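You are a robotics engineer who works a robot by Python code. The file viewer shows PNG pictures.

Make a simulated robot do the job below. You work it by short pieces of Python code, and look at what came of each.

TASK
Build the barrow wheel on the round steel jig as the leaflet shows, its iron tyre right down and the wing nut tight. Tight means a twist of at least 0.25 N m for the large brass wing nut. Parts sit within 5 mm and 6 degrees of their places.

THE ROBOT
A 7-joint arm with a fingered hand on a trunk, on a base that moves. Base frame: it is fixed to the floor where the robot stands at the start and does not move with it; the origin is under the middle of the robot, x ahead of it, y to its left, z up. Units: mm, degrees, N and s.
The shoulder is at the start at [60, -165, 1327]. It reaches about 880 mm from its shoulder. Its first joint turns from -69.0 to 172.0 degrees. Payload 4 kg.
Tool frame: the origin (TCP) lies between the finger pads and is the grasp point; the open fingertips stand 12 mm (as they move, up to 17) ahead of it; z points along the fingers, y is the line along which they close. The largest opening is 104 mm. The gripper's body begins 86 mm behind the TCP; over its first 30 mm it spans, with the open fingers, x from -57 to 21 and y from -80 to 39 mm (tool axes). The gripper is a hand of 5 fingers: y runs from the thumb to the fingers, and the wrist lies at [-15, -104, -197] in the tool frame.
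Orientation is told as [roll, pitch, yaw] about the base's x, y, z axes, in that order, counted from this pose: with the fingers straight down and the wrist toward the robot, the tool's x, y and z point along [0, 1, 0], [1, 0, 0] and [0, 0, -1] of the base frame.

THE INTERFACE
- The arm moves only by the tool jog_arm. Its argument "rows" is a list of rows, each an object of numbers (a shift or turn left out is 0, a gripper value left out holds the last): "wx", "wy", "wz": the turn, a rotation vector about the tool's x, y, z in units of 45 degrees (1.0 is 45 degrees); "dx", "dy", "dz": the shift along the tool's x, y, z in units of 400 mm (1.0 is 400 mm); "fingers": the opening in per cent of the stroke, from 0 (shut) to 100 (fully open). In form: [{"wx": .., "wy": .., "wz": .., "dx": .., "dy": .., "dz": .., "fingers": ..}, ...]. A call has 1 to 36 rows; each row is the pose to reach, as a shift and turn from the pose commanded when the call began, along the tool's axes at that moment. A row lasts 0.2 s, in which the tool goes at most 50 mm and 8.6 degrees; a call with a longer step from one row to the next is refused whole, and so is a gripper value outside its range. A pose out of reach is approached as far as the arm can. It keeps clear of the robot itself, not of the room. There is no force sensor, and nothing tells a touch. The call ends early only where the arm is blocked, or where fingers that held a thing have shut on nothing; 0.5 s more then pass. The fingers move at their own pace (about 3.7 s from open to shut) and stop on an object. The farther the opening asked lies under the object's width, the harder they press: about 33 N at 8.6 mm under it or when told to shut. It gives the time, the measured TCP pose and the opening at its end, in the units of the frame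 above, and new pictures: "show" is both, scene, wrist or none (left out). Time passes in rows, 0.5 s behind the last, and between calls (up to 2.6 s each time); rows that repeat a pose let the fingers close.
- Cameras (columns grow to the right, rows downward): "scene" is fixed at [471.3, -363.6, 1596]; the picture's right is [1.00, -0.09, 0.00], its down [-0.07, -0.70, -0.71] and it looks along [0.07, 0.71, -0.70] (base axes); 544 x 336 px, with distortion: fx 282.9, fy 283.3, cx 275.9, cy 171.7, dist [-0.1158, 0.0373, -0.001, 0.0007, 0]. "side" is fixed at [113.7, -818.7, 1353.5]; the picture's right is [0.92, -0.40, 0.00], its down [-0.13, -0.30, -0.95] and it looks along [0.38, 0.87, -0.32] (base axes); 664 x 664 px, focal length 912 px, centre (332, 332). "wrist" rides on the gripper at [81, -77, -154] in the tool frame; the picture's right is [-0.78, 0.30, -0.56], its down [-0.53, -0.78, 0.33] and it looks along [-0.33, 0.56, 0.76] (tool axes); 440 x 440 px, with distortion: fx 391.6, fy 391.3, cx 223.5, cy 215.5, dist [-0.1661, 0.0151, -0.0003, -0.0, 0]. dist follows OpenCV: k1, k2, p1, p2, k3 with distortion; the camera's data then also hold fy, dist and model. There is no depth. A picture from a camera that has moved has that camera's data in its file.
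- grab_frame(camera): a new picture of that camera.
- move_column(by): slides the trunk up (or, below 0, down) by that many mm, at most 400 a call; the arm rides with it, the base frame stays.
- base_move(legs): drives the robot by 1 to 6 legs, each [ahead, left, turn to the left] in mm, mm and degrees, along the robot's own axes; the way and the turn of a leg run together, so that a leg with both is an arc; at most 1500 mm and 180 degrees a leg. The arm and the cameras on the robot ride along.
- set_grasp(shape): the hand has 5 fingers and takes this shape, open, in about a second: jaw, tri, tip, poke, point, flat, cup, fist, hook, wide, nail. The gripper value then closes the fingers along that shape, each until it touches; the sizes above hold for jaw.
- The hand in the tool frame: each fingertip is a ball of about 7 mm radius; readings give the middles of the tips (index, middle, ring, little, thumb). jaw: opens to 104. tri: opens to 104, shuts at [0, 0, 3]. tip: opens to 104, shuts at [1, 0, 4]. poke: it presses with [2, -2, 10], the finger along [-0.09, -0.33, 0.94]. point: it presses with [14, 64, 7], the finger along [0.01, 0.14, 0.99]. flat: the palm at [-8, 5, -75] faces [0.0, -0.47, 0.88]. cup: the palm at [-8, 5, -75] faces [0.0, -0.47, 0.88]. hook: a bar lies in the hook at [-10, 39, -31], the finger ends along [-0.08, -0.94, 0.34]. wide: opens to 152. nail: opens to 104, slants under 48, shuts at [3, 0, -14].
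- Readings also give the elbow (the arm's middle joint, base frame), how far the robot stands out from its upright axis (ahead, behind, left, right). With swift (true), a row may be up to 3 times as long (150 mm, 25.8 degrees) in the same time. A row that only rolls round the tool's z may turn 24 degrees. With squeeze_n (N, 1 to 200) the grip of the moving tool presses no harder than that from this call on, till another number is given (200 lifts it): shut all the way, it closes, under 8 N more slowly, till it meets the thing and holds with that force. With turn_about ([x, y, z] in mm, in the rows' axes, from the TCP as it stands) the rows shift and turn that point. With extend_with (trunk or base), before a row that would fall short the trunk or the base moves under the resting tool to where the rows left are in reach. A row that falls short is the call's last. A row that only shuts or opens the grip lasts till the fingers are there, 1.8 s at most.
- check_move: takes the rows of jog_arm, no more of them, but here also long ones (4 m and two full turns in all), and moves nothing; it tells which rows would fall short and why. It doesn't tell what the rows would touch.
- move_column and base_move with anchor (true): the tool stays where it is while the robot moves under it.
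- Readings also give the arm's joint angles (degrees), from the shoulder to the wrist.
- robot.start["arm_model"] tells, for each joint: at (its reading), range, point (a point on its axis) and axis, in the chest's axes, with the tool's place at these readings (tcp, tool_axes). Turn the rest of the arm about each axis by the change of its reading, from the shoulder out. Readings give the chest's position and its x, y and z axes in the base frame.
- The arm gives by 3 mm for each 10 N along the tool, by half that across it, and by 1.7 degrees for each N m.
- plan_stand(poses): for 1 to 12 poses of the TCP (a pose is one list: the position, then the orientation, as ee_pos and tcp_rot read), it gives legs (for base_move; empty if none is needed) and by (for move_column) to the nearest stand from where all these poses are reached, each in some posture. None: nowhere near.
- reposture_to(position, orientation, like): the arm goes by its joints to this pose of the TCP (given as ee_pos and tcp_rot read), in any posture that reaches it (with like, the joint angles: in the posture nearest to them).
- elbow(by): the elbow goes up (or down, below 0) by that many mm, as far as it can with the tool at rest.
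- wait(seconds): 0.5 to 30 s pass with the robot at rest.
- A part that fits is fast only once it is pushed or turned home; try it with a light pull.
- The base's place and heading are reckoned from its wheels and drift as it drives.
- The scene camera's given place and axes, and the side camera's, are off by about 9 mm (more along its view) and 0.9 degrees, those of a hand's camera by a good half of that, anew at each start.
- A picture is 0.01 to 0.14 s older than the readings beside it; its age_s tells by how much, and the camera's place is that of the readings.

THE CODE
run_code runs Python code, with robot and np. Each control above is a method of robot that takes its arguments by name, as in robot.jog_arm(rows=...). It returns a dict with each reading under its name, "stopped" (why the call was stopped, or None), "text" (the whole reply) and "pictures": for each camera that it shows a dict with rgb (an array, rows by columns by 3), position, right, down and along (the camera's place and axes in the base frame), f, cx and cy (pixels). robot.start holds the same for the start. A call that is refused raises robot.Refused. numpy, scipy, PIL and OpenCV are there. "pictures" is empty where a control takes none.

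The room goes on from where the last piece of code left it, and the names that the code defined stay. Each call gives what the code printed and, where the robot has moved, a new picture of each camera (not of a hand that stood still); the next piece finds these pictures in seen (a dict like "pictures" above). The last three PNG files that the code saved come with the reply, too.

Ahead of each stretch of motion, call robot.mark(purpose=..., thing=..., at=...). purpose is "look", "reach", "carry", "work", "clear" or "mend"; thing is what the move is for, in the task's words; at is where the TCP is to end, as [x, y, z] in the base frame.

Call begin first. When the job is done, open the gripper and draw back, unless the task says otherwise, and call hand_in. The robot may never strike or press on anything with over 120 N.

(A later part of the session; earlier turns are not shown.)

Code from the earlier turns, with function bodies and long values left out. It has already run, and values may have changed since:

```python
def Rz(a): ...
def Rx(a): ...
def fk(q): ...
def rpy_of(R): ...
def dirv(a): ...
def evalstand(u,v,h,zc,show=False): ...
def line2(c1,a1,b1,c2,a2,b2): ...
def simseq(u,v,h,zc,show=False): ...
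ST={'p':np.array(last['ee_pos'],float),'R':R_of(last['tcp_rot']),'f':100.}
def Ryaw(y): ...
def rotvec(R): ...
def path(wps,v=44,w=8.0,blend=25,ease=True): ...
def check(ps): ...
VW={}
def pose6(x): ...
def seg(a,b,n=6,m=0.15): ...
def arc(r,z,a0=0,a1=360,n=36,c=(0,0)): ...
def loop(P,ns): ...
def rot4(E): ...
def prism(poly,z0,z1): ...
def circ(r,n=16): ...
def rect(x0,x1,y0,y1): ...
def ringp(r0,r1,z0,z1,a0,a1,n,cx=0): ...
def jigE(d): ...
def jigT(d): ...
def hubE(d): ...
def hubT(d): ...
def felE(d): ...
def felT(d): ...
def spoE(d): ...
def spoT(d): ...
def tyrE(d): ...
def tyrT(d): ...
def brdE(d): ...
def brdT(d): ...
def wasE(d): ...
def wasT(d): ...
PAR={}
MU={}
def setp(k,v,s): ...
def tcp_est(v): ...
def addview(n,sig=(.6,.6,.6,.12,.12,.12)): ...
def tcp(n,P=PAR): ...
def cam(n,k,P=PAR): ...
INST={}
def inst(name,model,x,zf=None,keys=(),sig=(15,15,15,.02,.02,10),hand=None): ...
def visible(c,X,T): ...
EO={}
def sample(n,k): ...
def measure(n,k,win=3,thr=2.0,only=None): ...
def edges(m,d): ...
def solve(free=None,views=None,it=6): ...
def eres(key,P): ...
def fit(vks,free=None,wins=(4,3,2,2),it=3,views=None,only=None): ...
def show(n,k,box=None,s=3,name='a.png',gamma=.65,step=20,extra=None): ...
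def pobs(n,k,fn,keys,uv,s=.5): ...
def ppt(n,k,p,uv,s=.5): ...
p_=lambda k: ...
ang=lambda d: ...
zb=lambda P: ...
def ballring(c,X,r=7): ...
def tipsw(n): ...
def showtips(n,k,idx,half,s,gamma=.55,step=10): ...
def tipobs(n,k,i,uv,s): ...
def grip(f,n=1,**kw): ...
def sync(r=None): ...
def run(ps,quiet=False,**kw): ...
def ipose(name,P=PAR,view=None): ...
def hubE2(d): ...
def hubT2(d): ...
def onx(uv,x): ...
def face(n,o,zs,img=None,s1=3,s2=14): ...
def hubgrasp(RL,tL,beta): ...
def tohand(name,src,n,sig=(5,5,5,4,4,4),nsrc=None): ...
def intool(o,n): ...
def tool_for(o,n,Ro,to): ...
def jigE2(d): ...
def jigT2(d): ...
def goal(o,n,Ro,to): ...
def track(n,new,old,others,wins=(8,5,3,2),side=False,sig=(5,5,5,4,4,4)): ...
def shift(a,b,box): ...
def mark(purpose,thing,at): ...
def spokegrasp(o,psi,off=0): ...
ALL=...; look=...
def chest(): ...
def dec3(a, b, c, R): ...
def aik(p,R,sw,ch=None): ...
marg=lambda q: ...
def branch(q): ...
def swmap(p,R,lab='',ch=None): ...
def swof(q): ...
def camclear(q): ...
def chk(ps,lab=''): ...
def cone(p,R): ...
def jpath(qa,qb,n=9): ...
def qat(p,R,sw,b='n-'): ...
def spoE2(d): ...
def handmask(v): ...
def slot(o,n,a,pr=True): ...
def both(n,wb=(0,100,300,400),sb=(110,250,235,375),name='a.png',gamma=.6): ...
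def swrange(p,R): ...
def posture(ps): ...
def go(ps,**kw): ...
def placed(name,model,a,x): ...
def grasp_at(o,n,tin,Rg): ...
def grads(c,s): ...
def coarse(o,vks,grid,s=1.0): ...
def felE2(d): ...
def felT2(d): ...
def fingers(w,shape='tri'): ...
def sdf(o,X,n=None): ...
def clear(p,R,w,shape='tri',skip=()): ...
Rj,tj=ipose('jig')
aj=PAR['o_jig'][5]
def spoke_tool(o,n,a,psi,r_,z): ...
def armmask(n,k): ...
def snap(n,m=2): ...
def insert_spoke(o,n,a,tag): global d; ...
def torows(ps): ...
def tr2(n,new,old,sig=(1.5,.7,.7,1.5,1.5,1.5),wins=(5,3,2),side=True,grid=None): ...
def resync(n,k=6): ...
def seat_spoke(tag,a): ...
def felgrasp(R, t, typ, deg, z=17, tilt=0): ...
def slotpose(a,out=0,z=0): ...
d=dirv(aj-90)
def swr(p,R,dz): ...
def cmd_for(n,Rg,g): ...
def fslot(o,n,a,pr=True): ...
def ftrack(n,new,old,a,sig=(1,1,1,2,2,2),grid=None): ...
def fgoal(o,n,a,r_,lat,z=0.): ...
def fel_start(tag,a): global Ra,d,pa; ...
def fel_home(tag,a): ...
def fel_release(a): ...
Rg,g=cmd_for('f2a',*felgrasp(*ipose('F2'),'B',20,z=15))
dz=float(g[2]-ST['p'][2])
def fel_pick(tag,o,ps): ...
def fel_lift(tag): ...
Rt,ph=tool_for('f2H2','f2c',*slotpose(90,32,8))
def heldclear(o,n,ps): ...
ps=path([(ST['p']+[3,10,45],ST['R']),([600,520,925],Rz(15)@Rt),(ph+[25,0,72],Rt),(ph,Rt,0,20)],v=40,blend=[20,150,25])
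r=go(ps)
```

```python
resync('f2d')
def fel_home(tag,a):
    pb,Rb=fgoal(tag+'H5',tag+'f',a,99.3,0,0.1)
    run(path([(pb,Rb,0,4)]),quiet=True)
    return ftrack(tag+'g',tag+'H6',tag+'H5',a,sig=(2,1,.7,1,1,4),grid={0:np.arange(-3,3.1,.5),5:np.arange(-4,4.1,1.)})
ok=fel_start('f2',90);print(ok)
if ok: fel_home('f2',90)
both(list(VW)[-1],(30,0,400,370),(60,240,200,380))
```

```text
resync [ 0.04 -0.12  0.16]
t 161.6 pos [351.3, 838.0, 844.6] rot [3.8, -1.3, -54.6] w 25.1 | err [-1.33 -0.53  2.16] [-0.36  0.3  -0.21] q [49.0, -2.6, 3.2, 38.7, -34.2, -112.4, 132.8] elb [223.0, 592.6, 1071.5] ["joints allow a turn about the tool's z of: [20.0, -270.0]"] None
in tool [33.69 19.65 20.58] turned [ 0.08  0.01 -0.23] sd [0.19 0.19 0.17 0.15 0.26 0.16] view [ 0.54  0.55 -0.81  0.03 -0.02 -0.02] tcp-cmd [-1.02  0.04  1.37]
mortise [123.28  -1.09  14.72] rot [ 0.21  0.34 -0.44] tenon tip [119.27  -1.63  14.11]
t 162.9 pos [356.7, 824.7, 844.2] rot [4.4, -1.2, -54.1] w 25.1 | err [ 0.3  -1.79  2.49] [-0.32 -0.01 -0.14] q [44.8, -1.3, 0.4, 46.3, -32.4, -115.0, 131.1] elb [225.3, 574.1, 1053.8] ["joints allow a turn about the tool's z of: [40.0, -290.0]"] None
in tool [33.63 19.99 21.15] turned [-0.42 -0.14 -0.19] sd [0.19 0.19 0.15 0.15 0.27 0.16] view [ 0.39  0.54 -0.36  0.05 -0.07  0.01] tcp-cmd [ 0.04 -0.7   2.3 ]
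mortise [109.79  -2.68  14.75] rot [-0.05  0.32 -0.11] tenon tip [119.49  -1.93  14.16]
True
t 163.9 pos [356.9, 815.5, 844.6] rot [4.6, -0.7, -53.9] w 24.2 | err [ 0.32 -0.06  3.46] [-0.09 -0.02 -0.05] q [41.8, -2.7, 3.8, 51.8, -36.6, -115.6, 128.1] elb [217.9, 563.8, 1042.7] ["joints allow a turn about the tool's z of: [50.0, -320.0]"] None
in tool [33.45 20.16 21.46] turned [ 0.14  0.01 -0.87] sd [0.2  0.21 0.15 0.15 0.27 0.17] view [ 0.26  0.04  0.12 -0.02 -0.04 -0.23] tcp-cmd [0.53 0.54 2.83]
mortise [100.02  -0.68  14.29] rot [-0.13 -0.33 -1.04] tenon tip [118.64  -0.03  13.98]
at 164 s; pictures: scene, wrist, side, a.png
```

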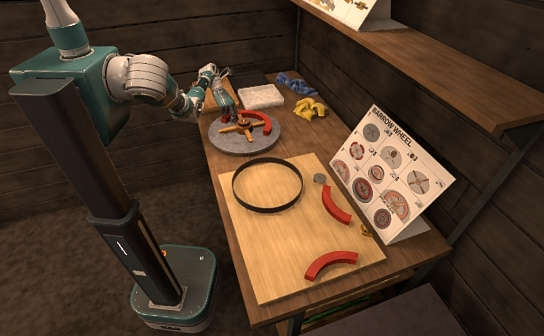

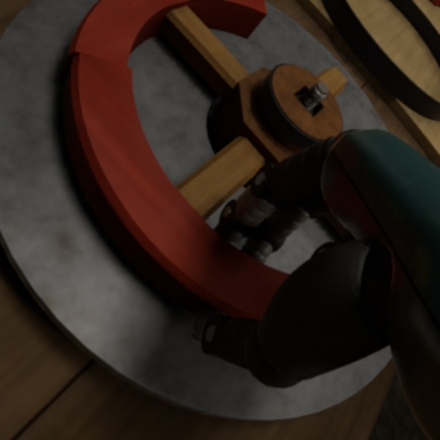

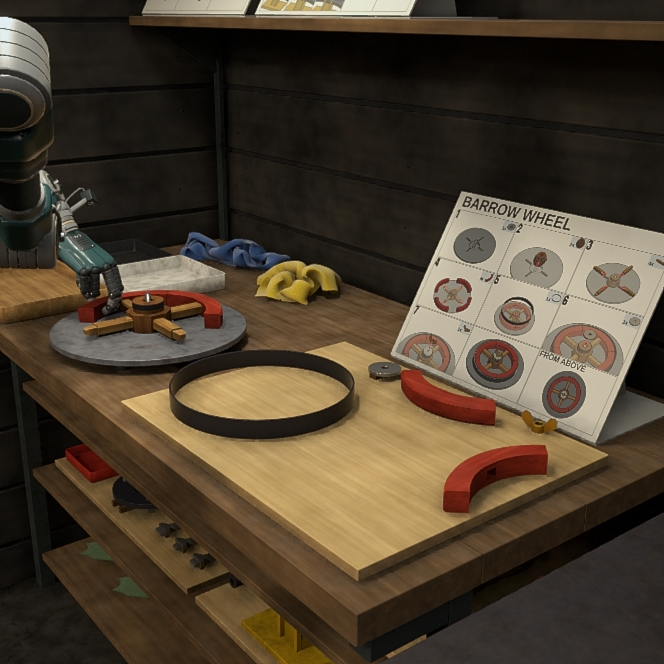

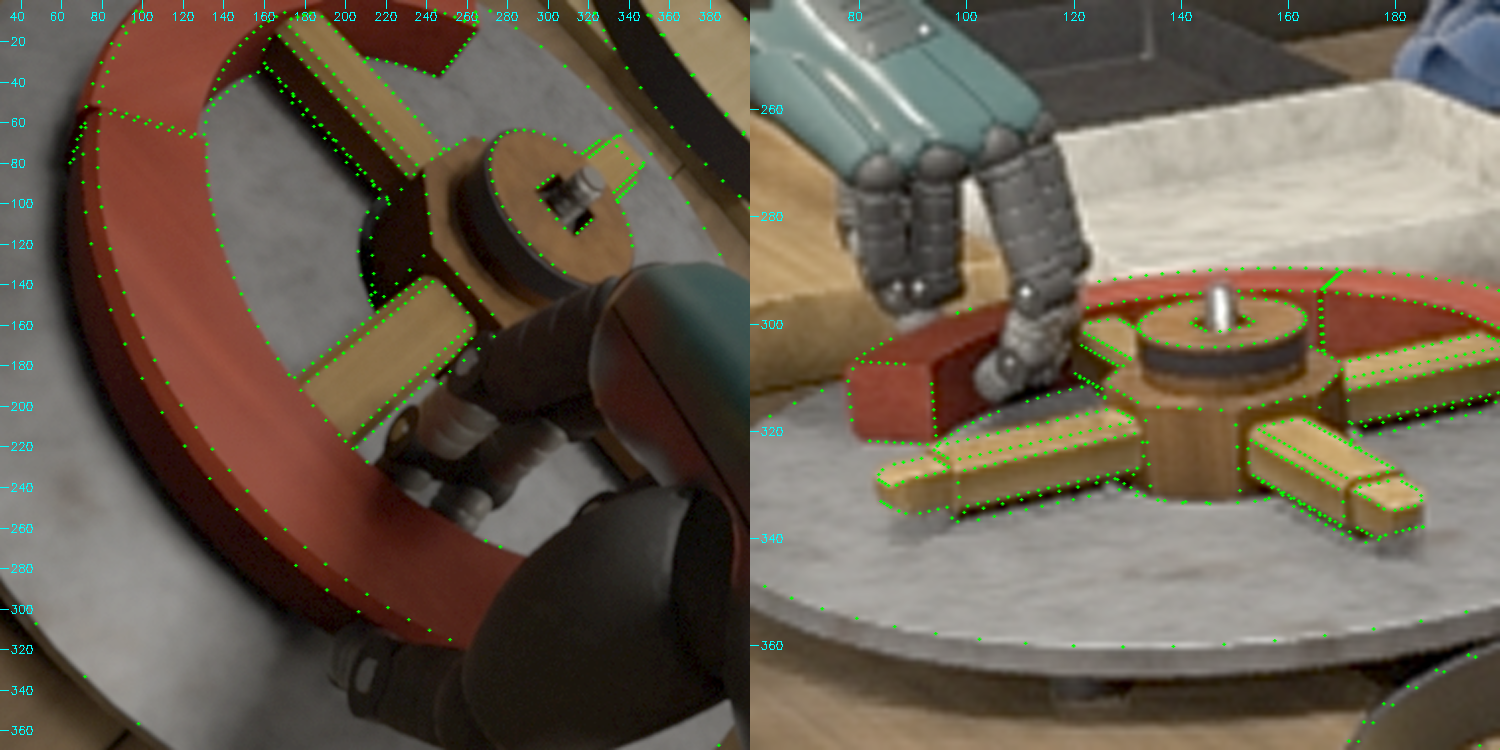

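```python
def swrange(p,R):
    ok=[]
    for sw in range(-30,125,5):
        q=[q for q in aik(p,R,sw)[0] if branch(q)=='n-']
        if q and marg(q[0])>0 and camclear(q[0])>82:
            if ok and ok[-1][1]==sw-5: ok[-1][1]=sw
            else: ok.append([sw,sw])
    return '/'.join('%d:%d'%tuple(a) for a in ok) if ok else None
fel_release(90)
Rg,g=felgrasp(*ipose('F3b'),'B',20,z=15)
mark('reach','felloe',g)
ps=path([(ST['p']+[0,0,32],ST['R']@Rx(6)),(ST['p']+[25,-10,70],Rz(15)@ST['R']@Rx(12)),([580,600,915],Ryaw(-20),46),(g+[0,40,65],Rg),(g+[0,0,36],Rg)],blend=[15,25,120,22])
print([clear(p,R,42) for p,R,f in ps[:8]])
r=go(ps)
look('f3a');print(PAR['o_F3b'],PAR['fel']);show('f3a','W',None,1.7,'a.png');
```

```text
t 165.4 pos [357.8, 813.9, 843.4] rot [4.5, -0.7, -53.9] w 40.0 | err [ 1.22 -1.66  2.26] [-0.15  0.06 -0.05] q [41.8, -2.7, 3.8, 51.7, -36.6, -115.6, 128.1] elb [217.9, 563.8, 1042.7] ["joints allow a turn about the tool's z of: [50.0, -320.0]"] None
[{'S90': 4.6, 'G90': 4.8}, {}, {}, {}, {}, {}, {}, {}]
sw now -5 ['-30:120', '-30:5/45:120', '-30:10/50:120', '-30:120', '-30:120', '-30:105', '-30:95', '-30:85', '-30:80', '-30:80', '-30:80', '-30:80'] -30:80
 24 every row is in reach
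t 171.3 pos [645.5, 14.8, 871.9] rot [0.0, 0.3, -52.2] w 46.8 | err [-3.15 -1.99  2.24] [ 0.24  0.18 -0.21] q [-30.2, 10.7, 99.0, 93.6, 4.7, -79.3, 42.2] elb [258.8, 143.5, 997.2] ["joints allow a turn about the tool's z of: [130.0, -150.0]"] None
 tips [[8.7, 30.8, 4.3], [-9.1, 31.0, 4.2], [-24.2, -7.3, -55.7], [-36.0, -7.6, -61.7], [0.2, -31.6, 2.9]]
view [-0.38 -0.47  0.84 -0.08 -0.    0.06] tcp-cmd [-3.74 -2.5   3.34] M [-3.18  1.52  4.25 -0.58  0.46 -0.  ]
[688.26  22.35   0.03   0.01   0.01 108.02] [101.21 130.3   27.71  44.64   2.48   4.16]
at 171 s; pictures: scene, wrist, side, a.png
```

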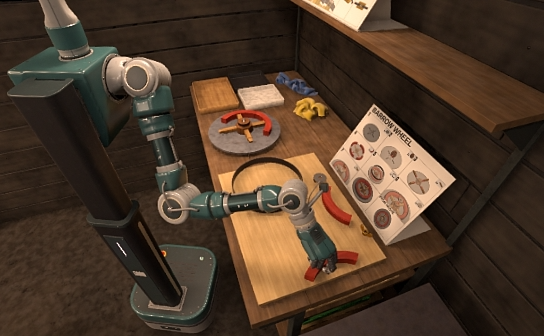

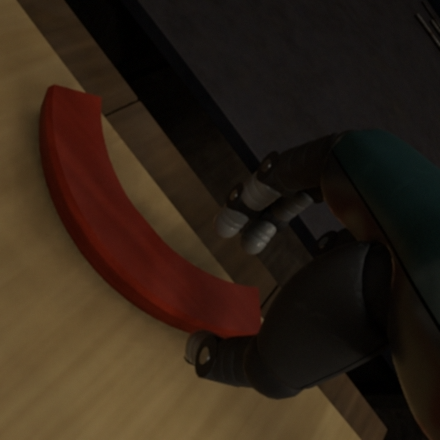

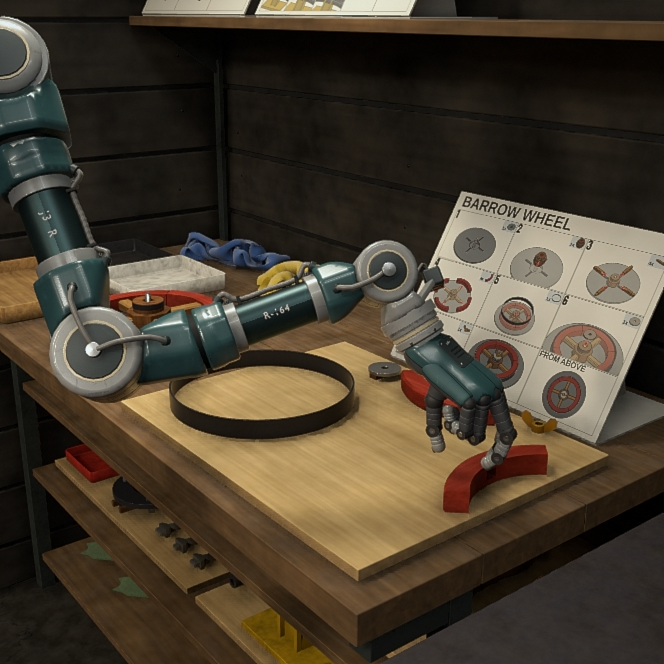

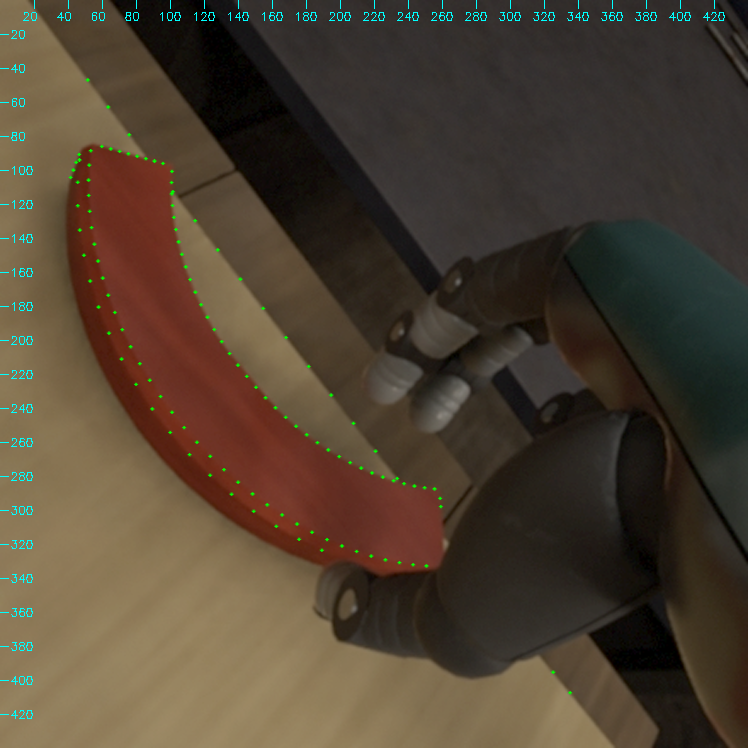

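```python
Rg,g=cmd_for('f3a',*felgrasp(*ipose('F3b'),'B',20,z=15))
if fel_pick('f3','F3b',path([(g+[0,0,20],Rg,46,18),(g,Rg,46,12)],blend=6)+[(g,Rg,0)]):
    mark('carry','felloe',felgrasp(*slotpose(180),'B',20,z=15)[1])
    tohand('f3H2','f3H','f3b');PAR['o_f3H2']+=[0,0,-2.6,-3.6,1,0]
    Rt,ph=tool_for('f3H2','f3b',*slotpose(180,32,7));print(ph,rpy_of(Rt))
    ps=path([(ST['p']+[0,0,15],ST['R'],0,10),(ST['p']+[0,10,60],ST['R']),([520,400,900],Ryaw(5)),(ph+[-5,-25,48],Rt),(ph,Rt,0,20)],v=42,blend=[5,20,150,22]);print(heldclear('f3H2','f3b',ps))
    r=go(ps)
    ftrack('f3d','f3H3','f3H2',180,grid={2:np.arange(-2,2.1,.5),3:np.arange(-3,3.1,1.),4:np.arange(-2,2.1,1.)});both('f3d',(0,0,440,440),(40,240,180,380))
```

```text
t 174.0 pos [649.9, 16.3, 835.5] rot [0.0, -0.3, -52.2] w 24.6 | err [-1.77 -2.6   4.46] [-0.09  0.02 -0.33] q [-28.0, 10.2, 96.9, 88.7, 1.8, -73.1, 43.8] elb [258.5, 157.6, 988.9] ["joints allow a turn about the tool's z of: [120.0, -140.0]"] None
 tips [[7.6, 19.6, 3.8], [-9.5, 19.0, 4.3], [-24.3, -7.6, -60.7], [-35.2, -7.9, -67.2], [-0.1, -19.9, 3.2]]
in tool [32.84 19.84 19.89] turned [-0.07  0.03 -0.04] sd [0.29 0.17 0.29 0.16 0.29 0.13] view [-0.56  0.06  0.16 -0.02  0.04  0.06] tcp-cmd [-2.05 -1.6   4.2 ]
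[-0.51 -0.61  0.41]
[298.68 649.05 852.11] [ 3.68 -1.28 35.03]
{'F4': 23.3, 'S180': 11.3, 'G90': 22.2}
sw now 31 ['-30:85', '-30:80', '-30:80', '-30:80', '-30:80', '-30:80', '-15:85', '-10:100', '-15:115', '-20:120', '-25:120', '-25:120'] -25:120
 23 every row is in reach
t 179.7 pos [295.9, 650.0, 854.9] rot [3.7, -1.4, 34.8] w 24.6 | err [-2.78  0.95  2.79] [ 0.09 -0.09 -0.23] q [-12.3, 13.0, -10.3, 125.9, -21.6, -89.2, 59.6] elb [266.0, 263.2, 951.3] ["joints allow a turn about the tool's z of: [60.0, -280.0]"] None
 tips [[7.6, 19.6, 3.8], [-9.5, 19.0, 4.3], [-24.7, -4.9, -65.1], [-36.9, -4.8, -70.3], [-0.1, -19.9, 3.2]]
in tool [32.52 19.93 21.5 ] turned [ 0.33 -0.55 -1.12] sd [0.48 0.33 0.56 0.33 0.49 0.42] view [ 0.28  0.19  0.22 -0.11  0.14 -0.25] tcp-cmd [-2.27  1.11  2.2 ]
mortise [133.47  -1.14  24.16] rot [-0.49  0.27 -1.62] tenon tip [119.84   1.33  14.06]
at 180 s; pictures: scene, wrist, side, a.png
```

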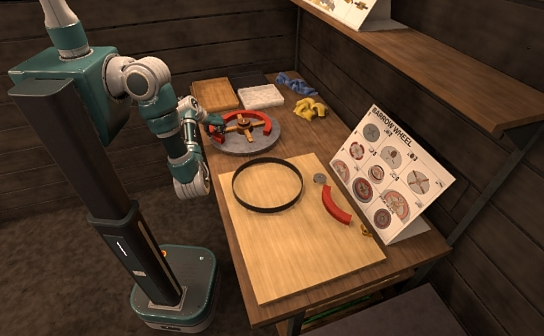

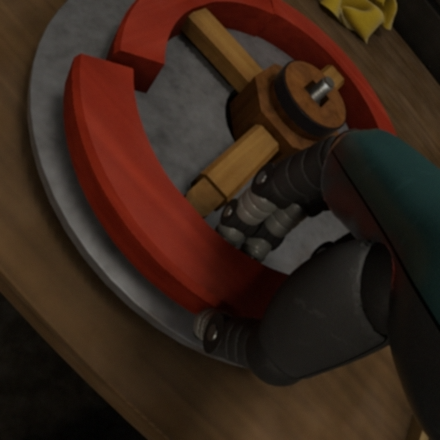

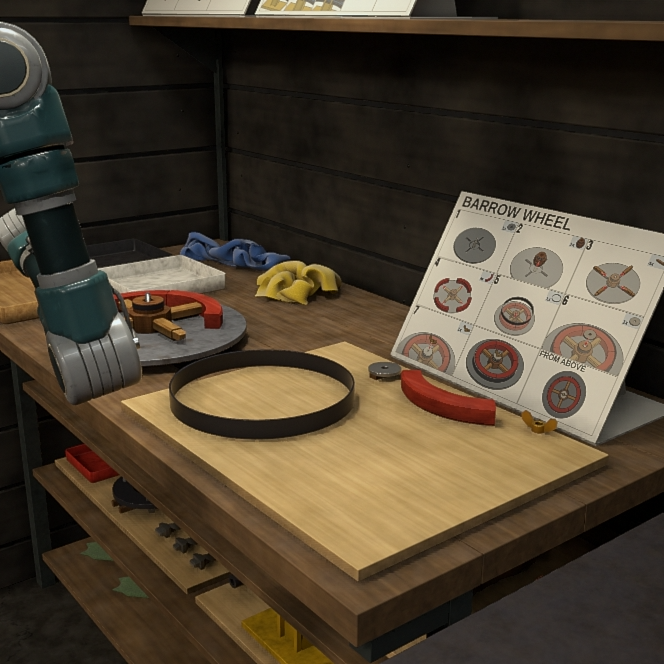

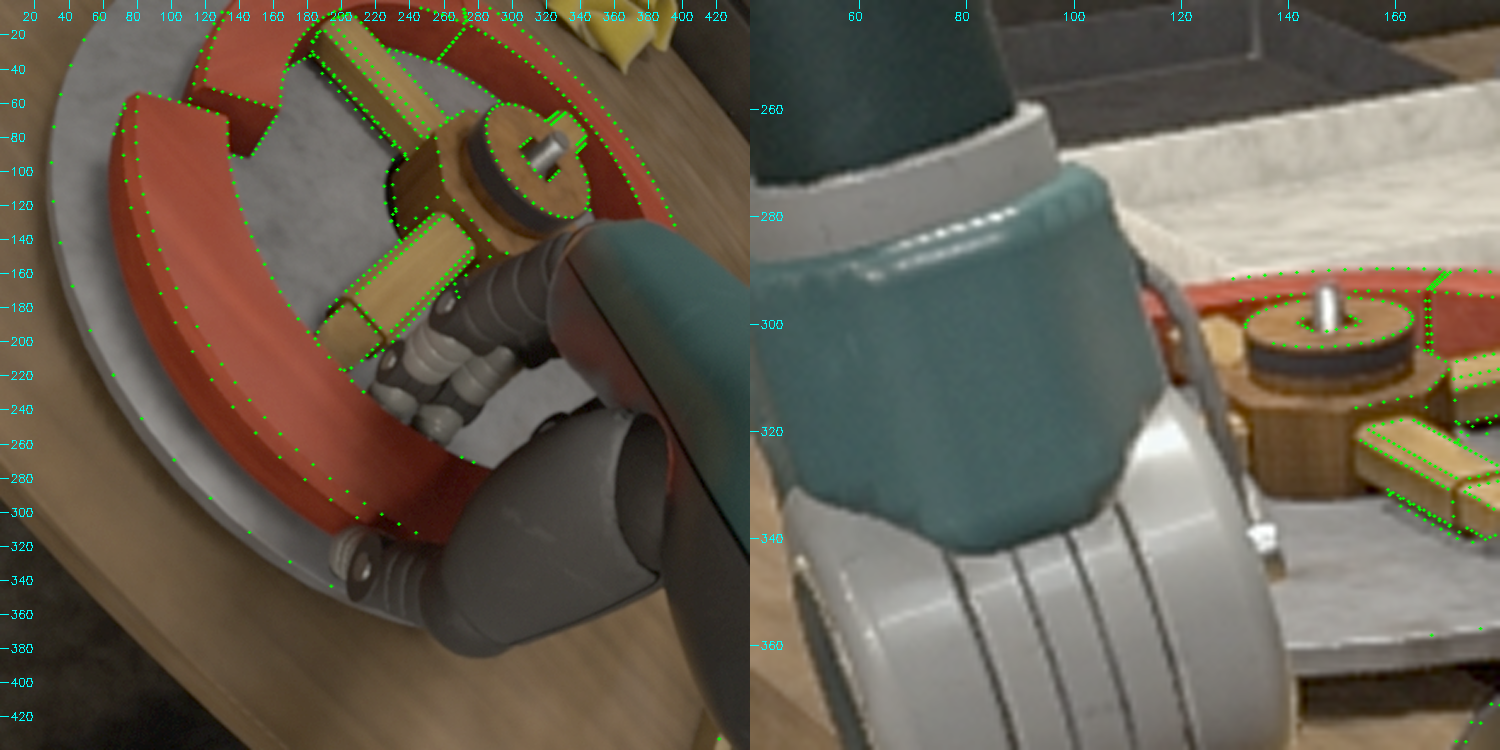

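```python
ok=fel_start('f3',180);print(ok)
if ok: fel_home('f3',180)
show(list(VW)[-1],'W',(30,0,400,370),2.2,'a.png');
```

```text
t 180.7 pos [310.0, 649.3, 844.2] rot [3.4, -0.9, 36.4] w 24.7 | err [-0.08 -0.11  1.78] [ 0.09  0.01 -0.26] q [-12.8, 14.7, -8.4, 124.5, -18.6, -86.7, 58.5] elb [277.2, 259.4, 954.4] ["joints allow a turn about the tool's z of: [70.0, -280.0]"] None
in tool [32.4  19.91 21.4 ] turned [-0.24  0.26 -0.17] sd [0.36 0.27 0.44 0.29 0.38 0.33] view [-0.44  0.34  0.92 -0.07  0.14 -0.28] tcp-cmd [-1.29  0.21  3.01]
mortise [122.64   2.51  14.98] rot [ 0.34 -0.22 -0.29] tenon tip [119.94   1.44  14.05]
t 181.9 pos [320.4, 653.3, 845.8] rot [3.7, -1.0, 36.7] w 24.7 | err [-0.81 -0.19  4.52] [ 0.01  0.24 -0.24] q [-12.7, 15.8, -6.7, 123.9, -16.4, -85.3, 57.7] elb [281.4, 260.0, 954.2] ["joints allow a turn about the tool's z of: [70.0, -270.0]"] None
in tool [32.31 19.9  21.47] turned [-0.33  0.2  -0.44] sd [0.44 0.29 0.51 0.3  0.43 0.37] view [-0.16  0.69 -0.1  -0.02  0.14 -0.25] tcp-cmd [-0.61  0.19  4.17]
mortise [110.4    1.6   15.22] rot [ 0.28 -0.35 -0.34] tenon tip [119.83   1.96  14.06]
True
t 183.0 pos [330.4, 656.2, 844.6] rot [3.8, -1.6, 37.2] w 24.7 | err [-1.31 -1.73  4.67] [ 0.09  0.08 -0.07] q [-12.5, 16.6, -5.6, 123.1, -15.2, -83.9, 57.2] elb [287.9, 258.7, 955.2] ["joints allow a turn about the tool's z of: [70.0, -270.0]"] None
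in tool [33.19 20.05 21.51] turned [ 0.05  0.43 -0.43] sd [0.45 0.3  0.51 0.33 0.44 0.39] view [-0.57  0.86  0.11 -0.05  0.23 -0.38] tcp-cmd [-2.29 -0.94  5.26]
mortise [101.33  -0.26  15.23] rot [ 0.1  -0.39 -0.31] tenon tip [119.7    1.66  14.17]
at 183 s; pictures: scene, wrist, side, a.png
```

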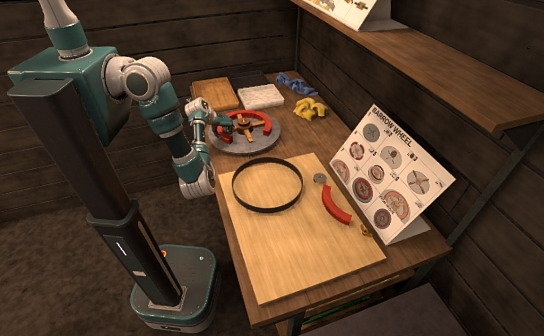

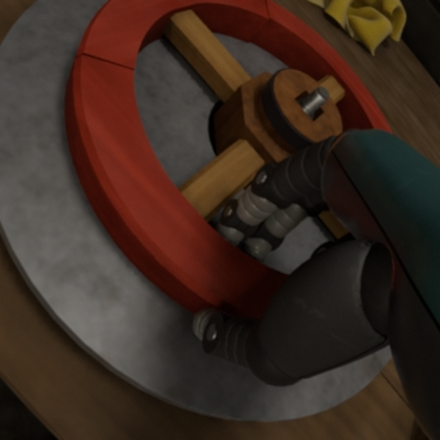

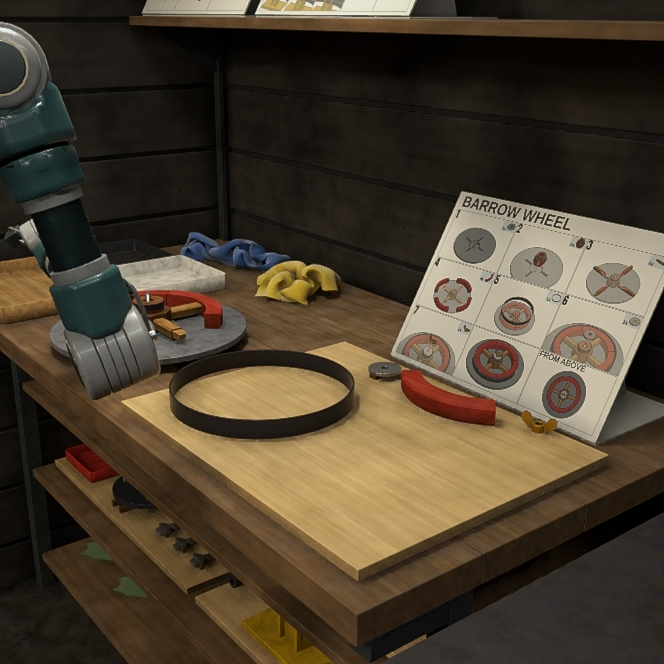

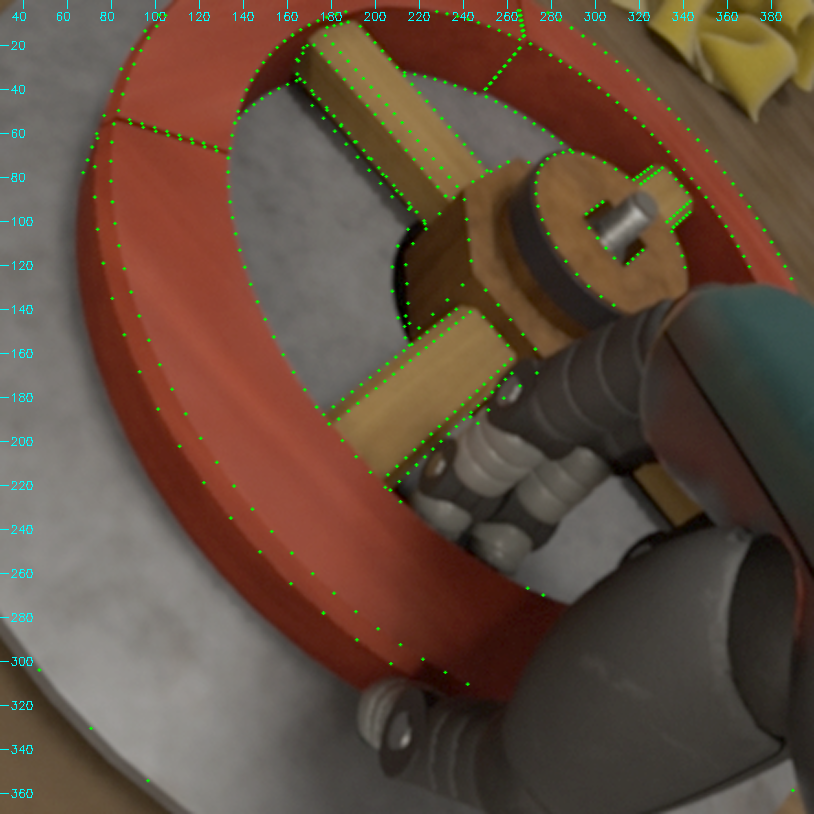

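```python
r=run([(ST['p']-1.2*d+[0,0,2],ST['R'],0)],quiet=True)
tl,rot,tip=ftrack('f3h','f3H7','f3H6',180,sig=(1,1,.7,1,1,3))
```

```text
t 183.8 pos [330.1, 656.8, 844.9] rot [3.7, -1.6, 37.2] w 24.9 | err [-2.77 -1.45  2.97] [ 0.01  0.02 -0.08] q [-12.4, 16.7, -5.6, 123.2, -15.2, -84.1, 57.0] elb [290.6, 261.5, 957.0] ["joints allow a turn about the tool's z of: [70.0, -270.0]"] None
in tool [33.02 18.62 21.79] turned [-0.25  0.15  2.65] sd [0.45 0.44 0.48 0.31 0.47 0.45] view [ 0.22  0.96  0.14  0.03  0.15 -0.31] tcp-cmd [-2.03 -1.01  3.2 ]
mortise [101.26   0.46  14.82] rot [ 0.43 -0.1   2.43] tenon tip [119.55   2.07  14.16]
at 184 s; pictures: scene, wrist, side
```

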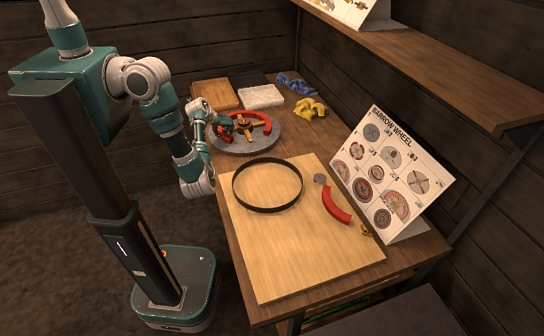

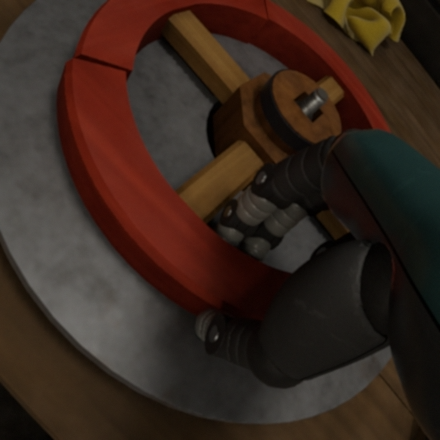

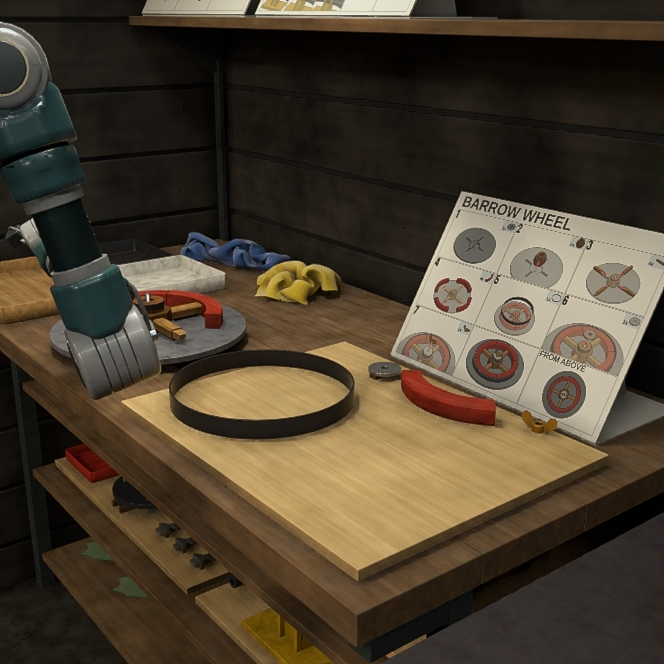

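```python
m=tj+101*d;D=Rz(-1.0);pn=m+D@(ST['p']+1.3*d-m)
r=run([(pn,D@ST['R'],0)],quiet=True)
tl,rot,tip=ftrack('f3i','f3H8','f3H7',180,sig=(2,1,.7,1,1,4),grid={0:np.arange(-3,3.1,.5),5:np.arange(-4,4.1,1.)})
```

```text
t 184.4 pos [329.6, 656.5, 844.8] rot [3.6, -1.5, 36.3] w 24.3 | err [-1.33 -1.31  2.87] [-0.13  0.04  0.02] q [-12.1, 16.9, -6.2, 123.1, -15.8, -85.0, 58.3] elb [291.0, 264.6, 956.8] ["joints allow a turn about the tool's z of: [70.0, -270.0]"] None
in tool [32.85 18.2  21.61] turned [0.22 0.19 0.78] sd [0.43 0.27 0.5  0.31 0.43 0.37] view [ 0.46  0.83  0.56  0.05  0.13 -0.37] tcp-cmd [-0.63 -0.89  3.13]
mortise [101.45   1.1   14.82] rot [ 0.43 -0.34  2.2 ] tenon tip [119.66   2.28  14.15]
at 184 s; pictures: scene, wrist, side
```

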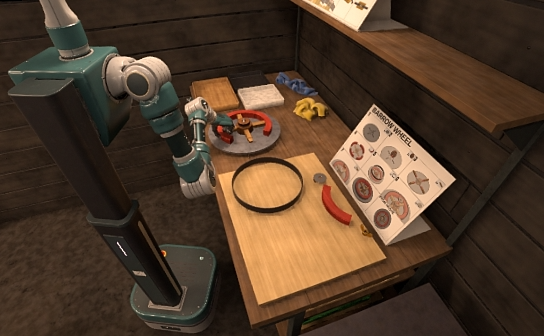

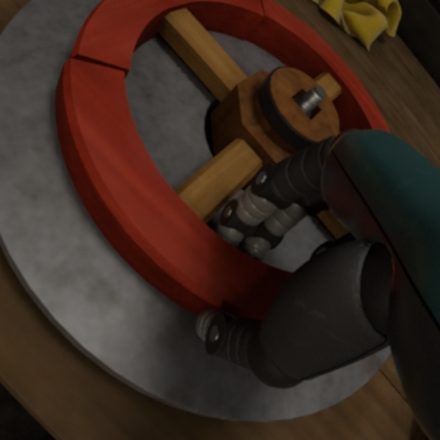

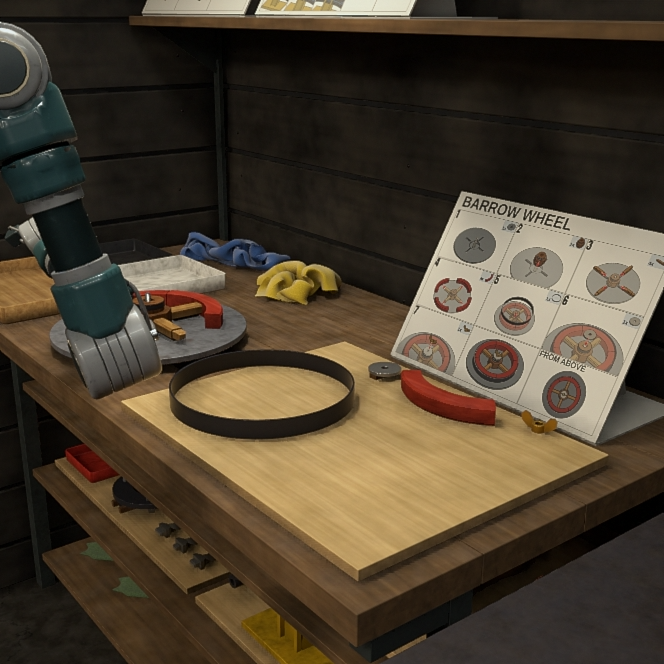

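```python
D=Rz(-3.0);pn=m+D@(ST['p']-m)+[0,0,1.3]-0.8*dirv(aj+270)-0.4*d
r=run([((pn+ST['p'])/2+[0,0,.6],Rz(-1.5)@ST['R'],0),(pn,D@ST['R'],0)],quiet=True)
tl,rot,tip=ftrack('f3j','f3H9','f3H8',180,sig=(2,1,.7,1,1,4),grid={0:np.arange(-3,3.1,.5),5:np.arange(-4,4.1,1.)})
show('f3j','W',(30,0,400,370),2.0,'a.png');
```

```text
t 185.1 pos [327.8, 658.1, 845.6] rot [3.7, -1.2, 33.2] w 24.3 | err [-1.26 -0.36  2.37] [-0.21  0.36 -0.08] q [-11.1, 15.1, -6.6, 122.8, -18.1, -87.1, 59.8] elb [279.4, 266.4, 955.0] ["joints allow a turn about the tool's z of: [70.0, -280.0]"] None
in tool [32.8  18.07 21.53] turned [-0.15  0.18 -0.71] sd [0.44 0.37 0.51 0.41 0.43 0.46] view [ 0.51  0.68  0.08  0.13  0.11 -0.3 ] tcp-cmd [-1.26 -0.2   2.88]
mortise [101.6   -0.48  15.94] rot [ 0.58 -0.76 -1.47] tenon tip [119.48   0.26  14.18]
at 185 s; pictures: scene, wrist, side, a.png
```

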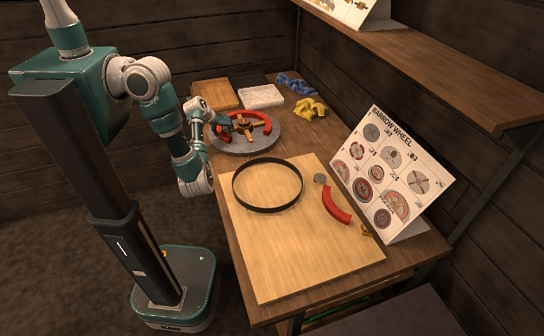

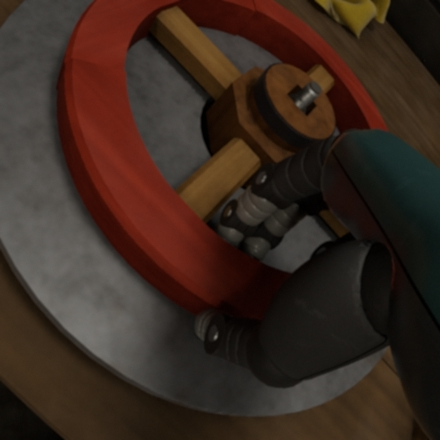

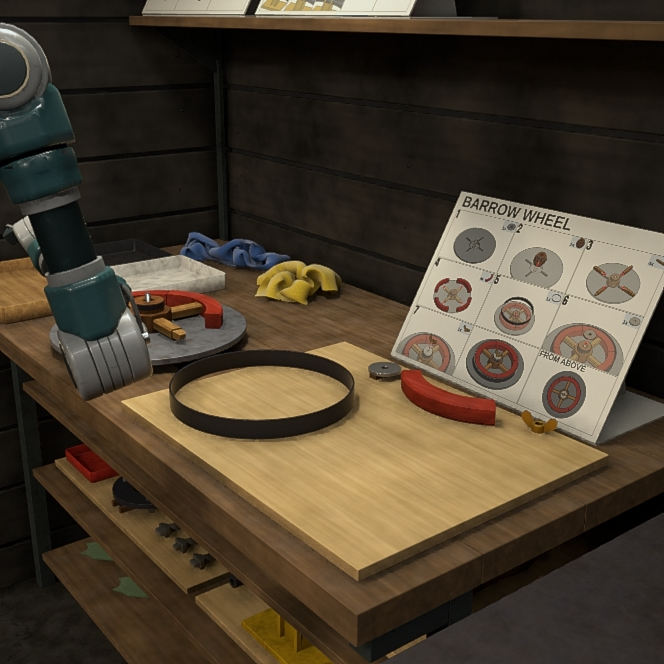

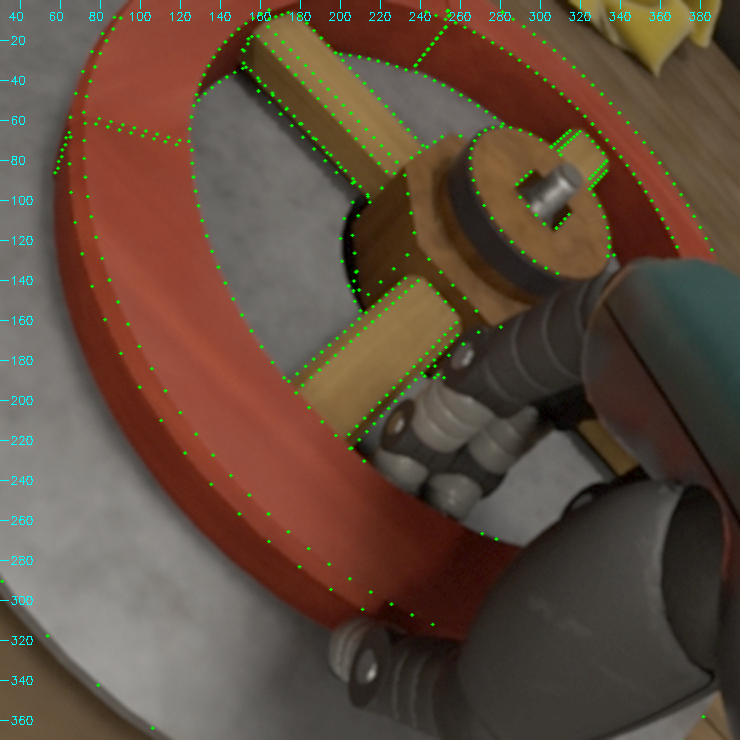

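```python
D=Rz(0.8);pn=m+D@(ST['p']-m)+[0,0,-.8]-0.8*d
r=run([(pn,D@ST['R'],0)],quiet=True)
tl,rot,tip=ftrack('f3k','f3H10','f3H9',180,sig=(2,1,.7,1,1,4),grid={0:np.arange(-3,3.1,.5),5:np.arange(-4,4.1,1.)})
if abs(rot[2])<1.2:
    fel_release(180)
    Rg,g=felgrasp(*ipose('F4'),'B',-20,z=15)
    mark('reach','felloe',g)
    ps=path([(ST['p']+[0,0,52],ST['R']),([520,470,900],Ryaw(18),46),(g+[-25,15,65],Rg),(g+[0,0,34],Rg)],blend=[22,120,22])
    r=go(ps)
    look('f4a');print(PAR['o_F4'],PAR['o_was'],PAR['was']);show('f4a','W',None,1.7,'a.png');
```

```text
t 185.7 pos [329.6, 658.4, 845.4] rot [3.5, -1.2, 34.0] w 24.3 | err [-0.77 -0.32  2.97] [-0.38  0.24 -0.08] q [-11.1, 15.5, -6.3, 122.6, -17.3, -86.7, 59.3] elb [281.8, 265.2, 954.8] ["joints allow a turn about the tool's z of: [70.0, -270.0]"] None
in tool [33.37 17.98 21.31] turned [ 0.22 -0.2   0.07] sd [0.43 0.3  0.51 0.46 0.43 0.47] view [ 0.21  0.46 -0.48  0.1   0.17 -0.36] tcp-cmd [-0.41 -0.06  2.36]
mortise [100.11  -0.79  14.77] rot [ 0.45 -0.73 -0.82] tenon tip [119.08   0.45  14.11]
t 187.2 pos [329.5, 658.1, 844.9] rot [3.5, -1.2, 33.7] w 40.7 | err [-0.87 -0.62  2.47] [-0.38  0.24 -0.38] q [-11.3, 15.4, -6.3, 122.6, -17.5, -86.5, 59.4] elb [280.8, 266.1, 954.9] ["joints allow a turn about the tool's z of: [70.0, -270.0]"] None
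sw now 19 ['-25:120', '-25:120', '-20:120', '-20:115', '-20:115', '-20:105', '-25:95', '-30:90', '-30:85', '-30:85', '-30:85', '-30:85', '-30:80', '-30:80', '-30:85', '-30:85'] -30:85
 16 every row is in reach
t 191.6 pos [724.3, 277.7, 873.1] rot [0.0, 0.3, -1.9] w 46.7 | err [ 0.13 -1.04  5.42] [ 0.01  0.3  -0.01] q [-43.8, 26.7, 64.8, 96.9, 27.4, -64.7, 39.8] elb [339.7, 104.2, 1060.4] ["joints allow a turn about the tool's z of: [170.0, -150.0]"] None
 tips [[7.8, 30.6, 4.1], [-8.2, 31.0, 4.1], [-24.9, -7.6, -54.5], [-35.3, -9.3, -61.6], [-0.4, -30.9, 2.3]]
view [-0.6   0.03 -0.62 -0.01  0.02  0.04] tcp-cmd [-0.13 -1.18  4.93] M [-3.18  1.4   4.25 -0.61  0.46  0.  ]
[ 743.37  243.59    0.01   -0.      0.   -161.87] [720.28 384.39 827.12  -0.    -0.     0.  ] [25.88  5.21]
at 192 s; pictures: scene, wrist, side, a.png
```

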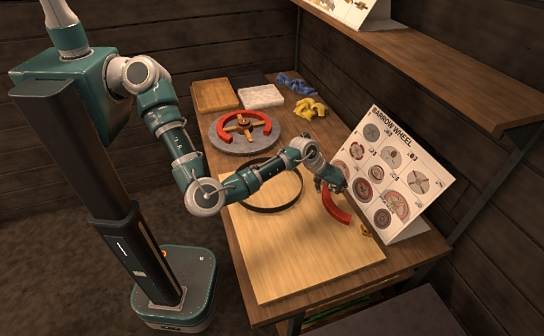

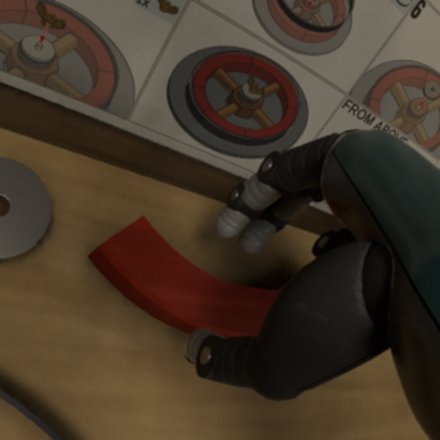

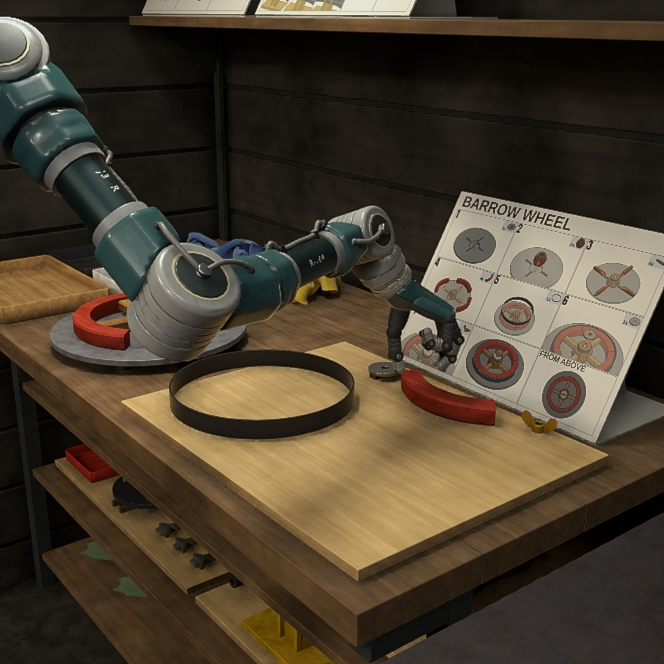

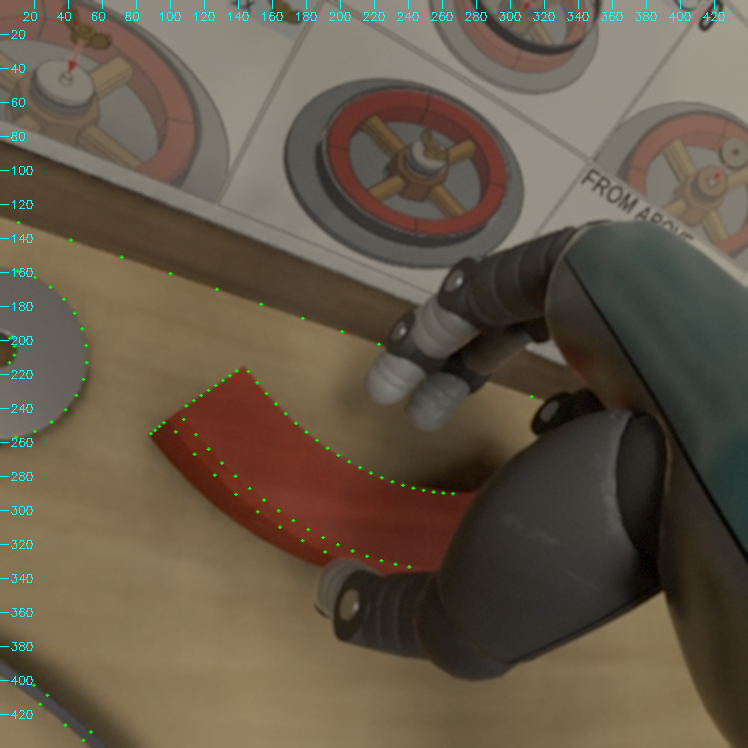

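```python
import inspect
print(ST)
both('f4a',None,None) if False else None
show('f4a','W',(0,0,440,440),2,'a.png')
```

```text
{'p': array([724.17, 278.74, 867.68]), 'R': array([[ 0.03,  1.  ,  0.  ],
       [ 1.  , -0.03,  0.  ],
       [ 0.  ,  0.  , -1.  ]]), 'f': 46}
at 192 s; pictures: a.png
```

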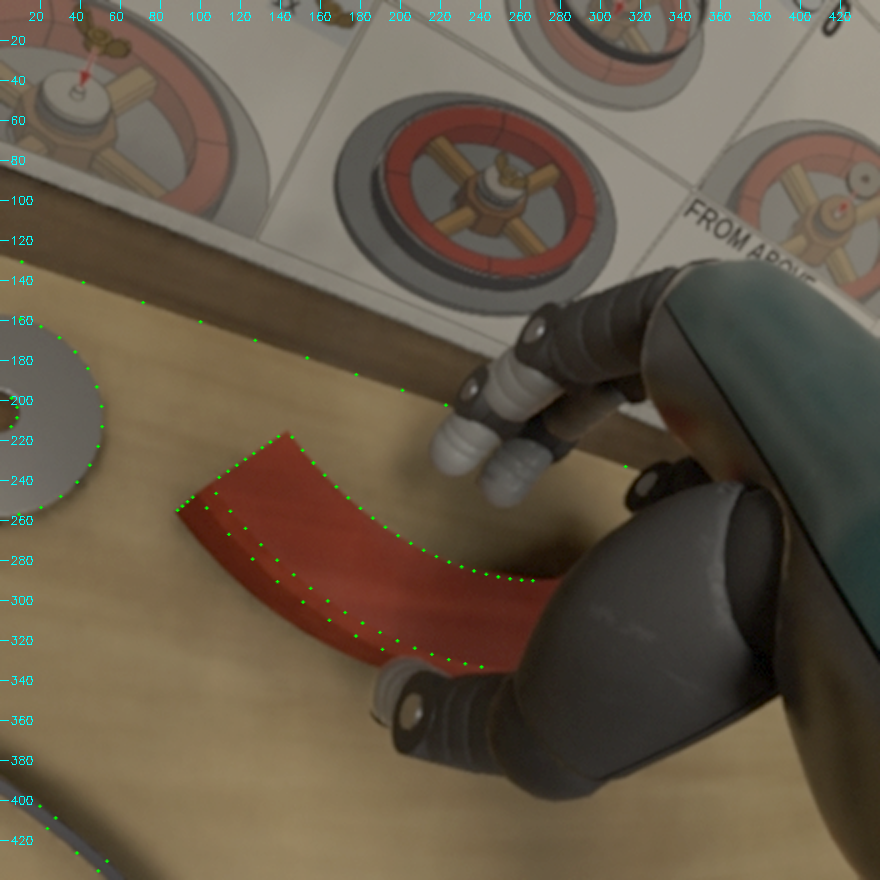

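```python
Rg,g=cmd_for('f4a',*felgrasp(*ipose('F4'),'B',-20,z=15));print(g,rpy_of(Rg))
print(fel_pick('f4','F4',path([(g+[0,0,20],Rg,46,18),(g,Rg,46,12)],blend=6)+[(g,Rg,0)]))
show('f4b','W',(0,0,440,440),2,'a.png')
```

```text
[724.52 279.72 829.67] [-0.01 -0.35 -1.89]
t 194.2 pos [724.0, 278.7, 833.4] rot [0.1, -0.1, -1.9] w 24.9 | err [-0.52 -1.02  3.73] [ 0.11  0.24 -0.01] q [-40.8, 25.3, 61.2, 92.4, 23.9, -59.5, 39.9] elb [335.3, 113.8, 1046.3] ["joints allow a turn about the tool's z of: [150.0, -130.0]"] None
 tips [[8.0, 18.0, 4.8], [-8.2, 18.2, 4.1], [-25.1, -7.0, -59.5], [-35.2, -7.9, -66.5], [0.1, -21.4, 3.6]]
in tool [-35.76  19.88  18.49] turned [-0.14  0.1   0.71] sd [0.27 0.27 0.27 0.26 0.31 0.25] view [-0.14  0.76 -0.56 -0.08 -0.01  0.08] tcp-cmd [-0.51  0.19  3.58]
[-0.64 -0.07 -0.13]
True
at 194 s; pictures: scene, wrist, side, a.png
```

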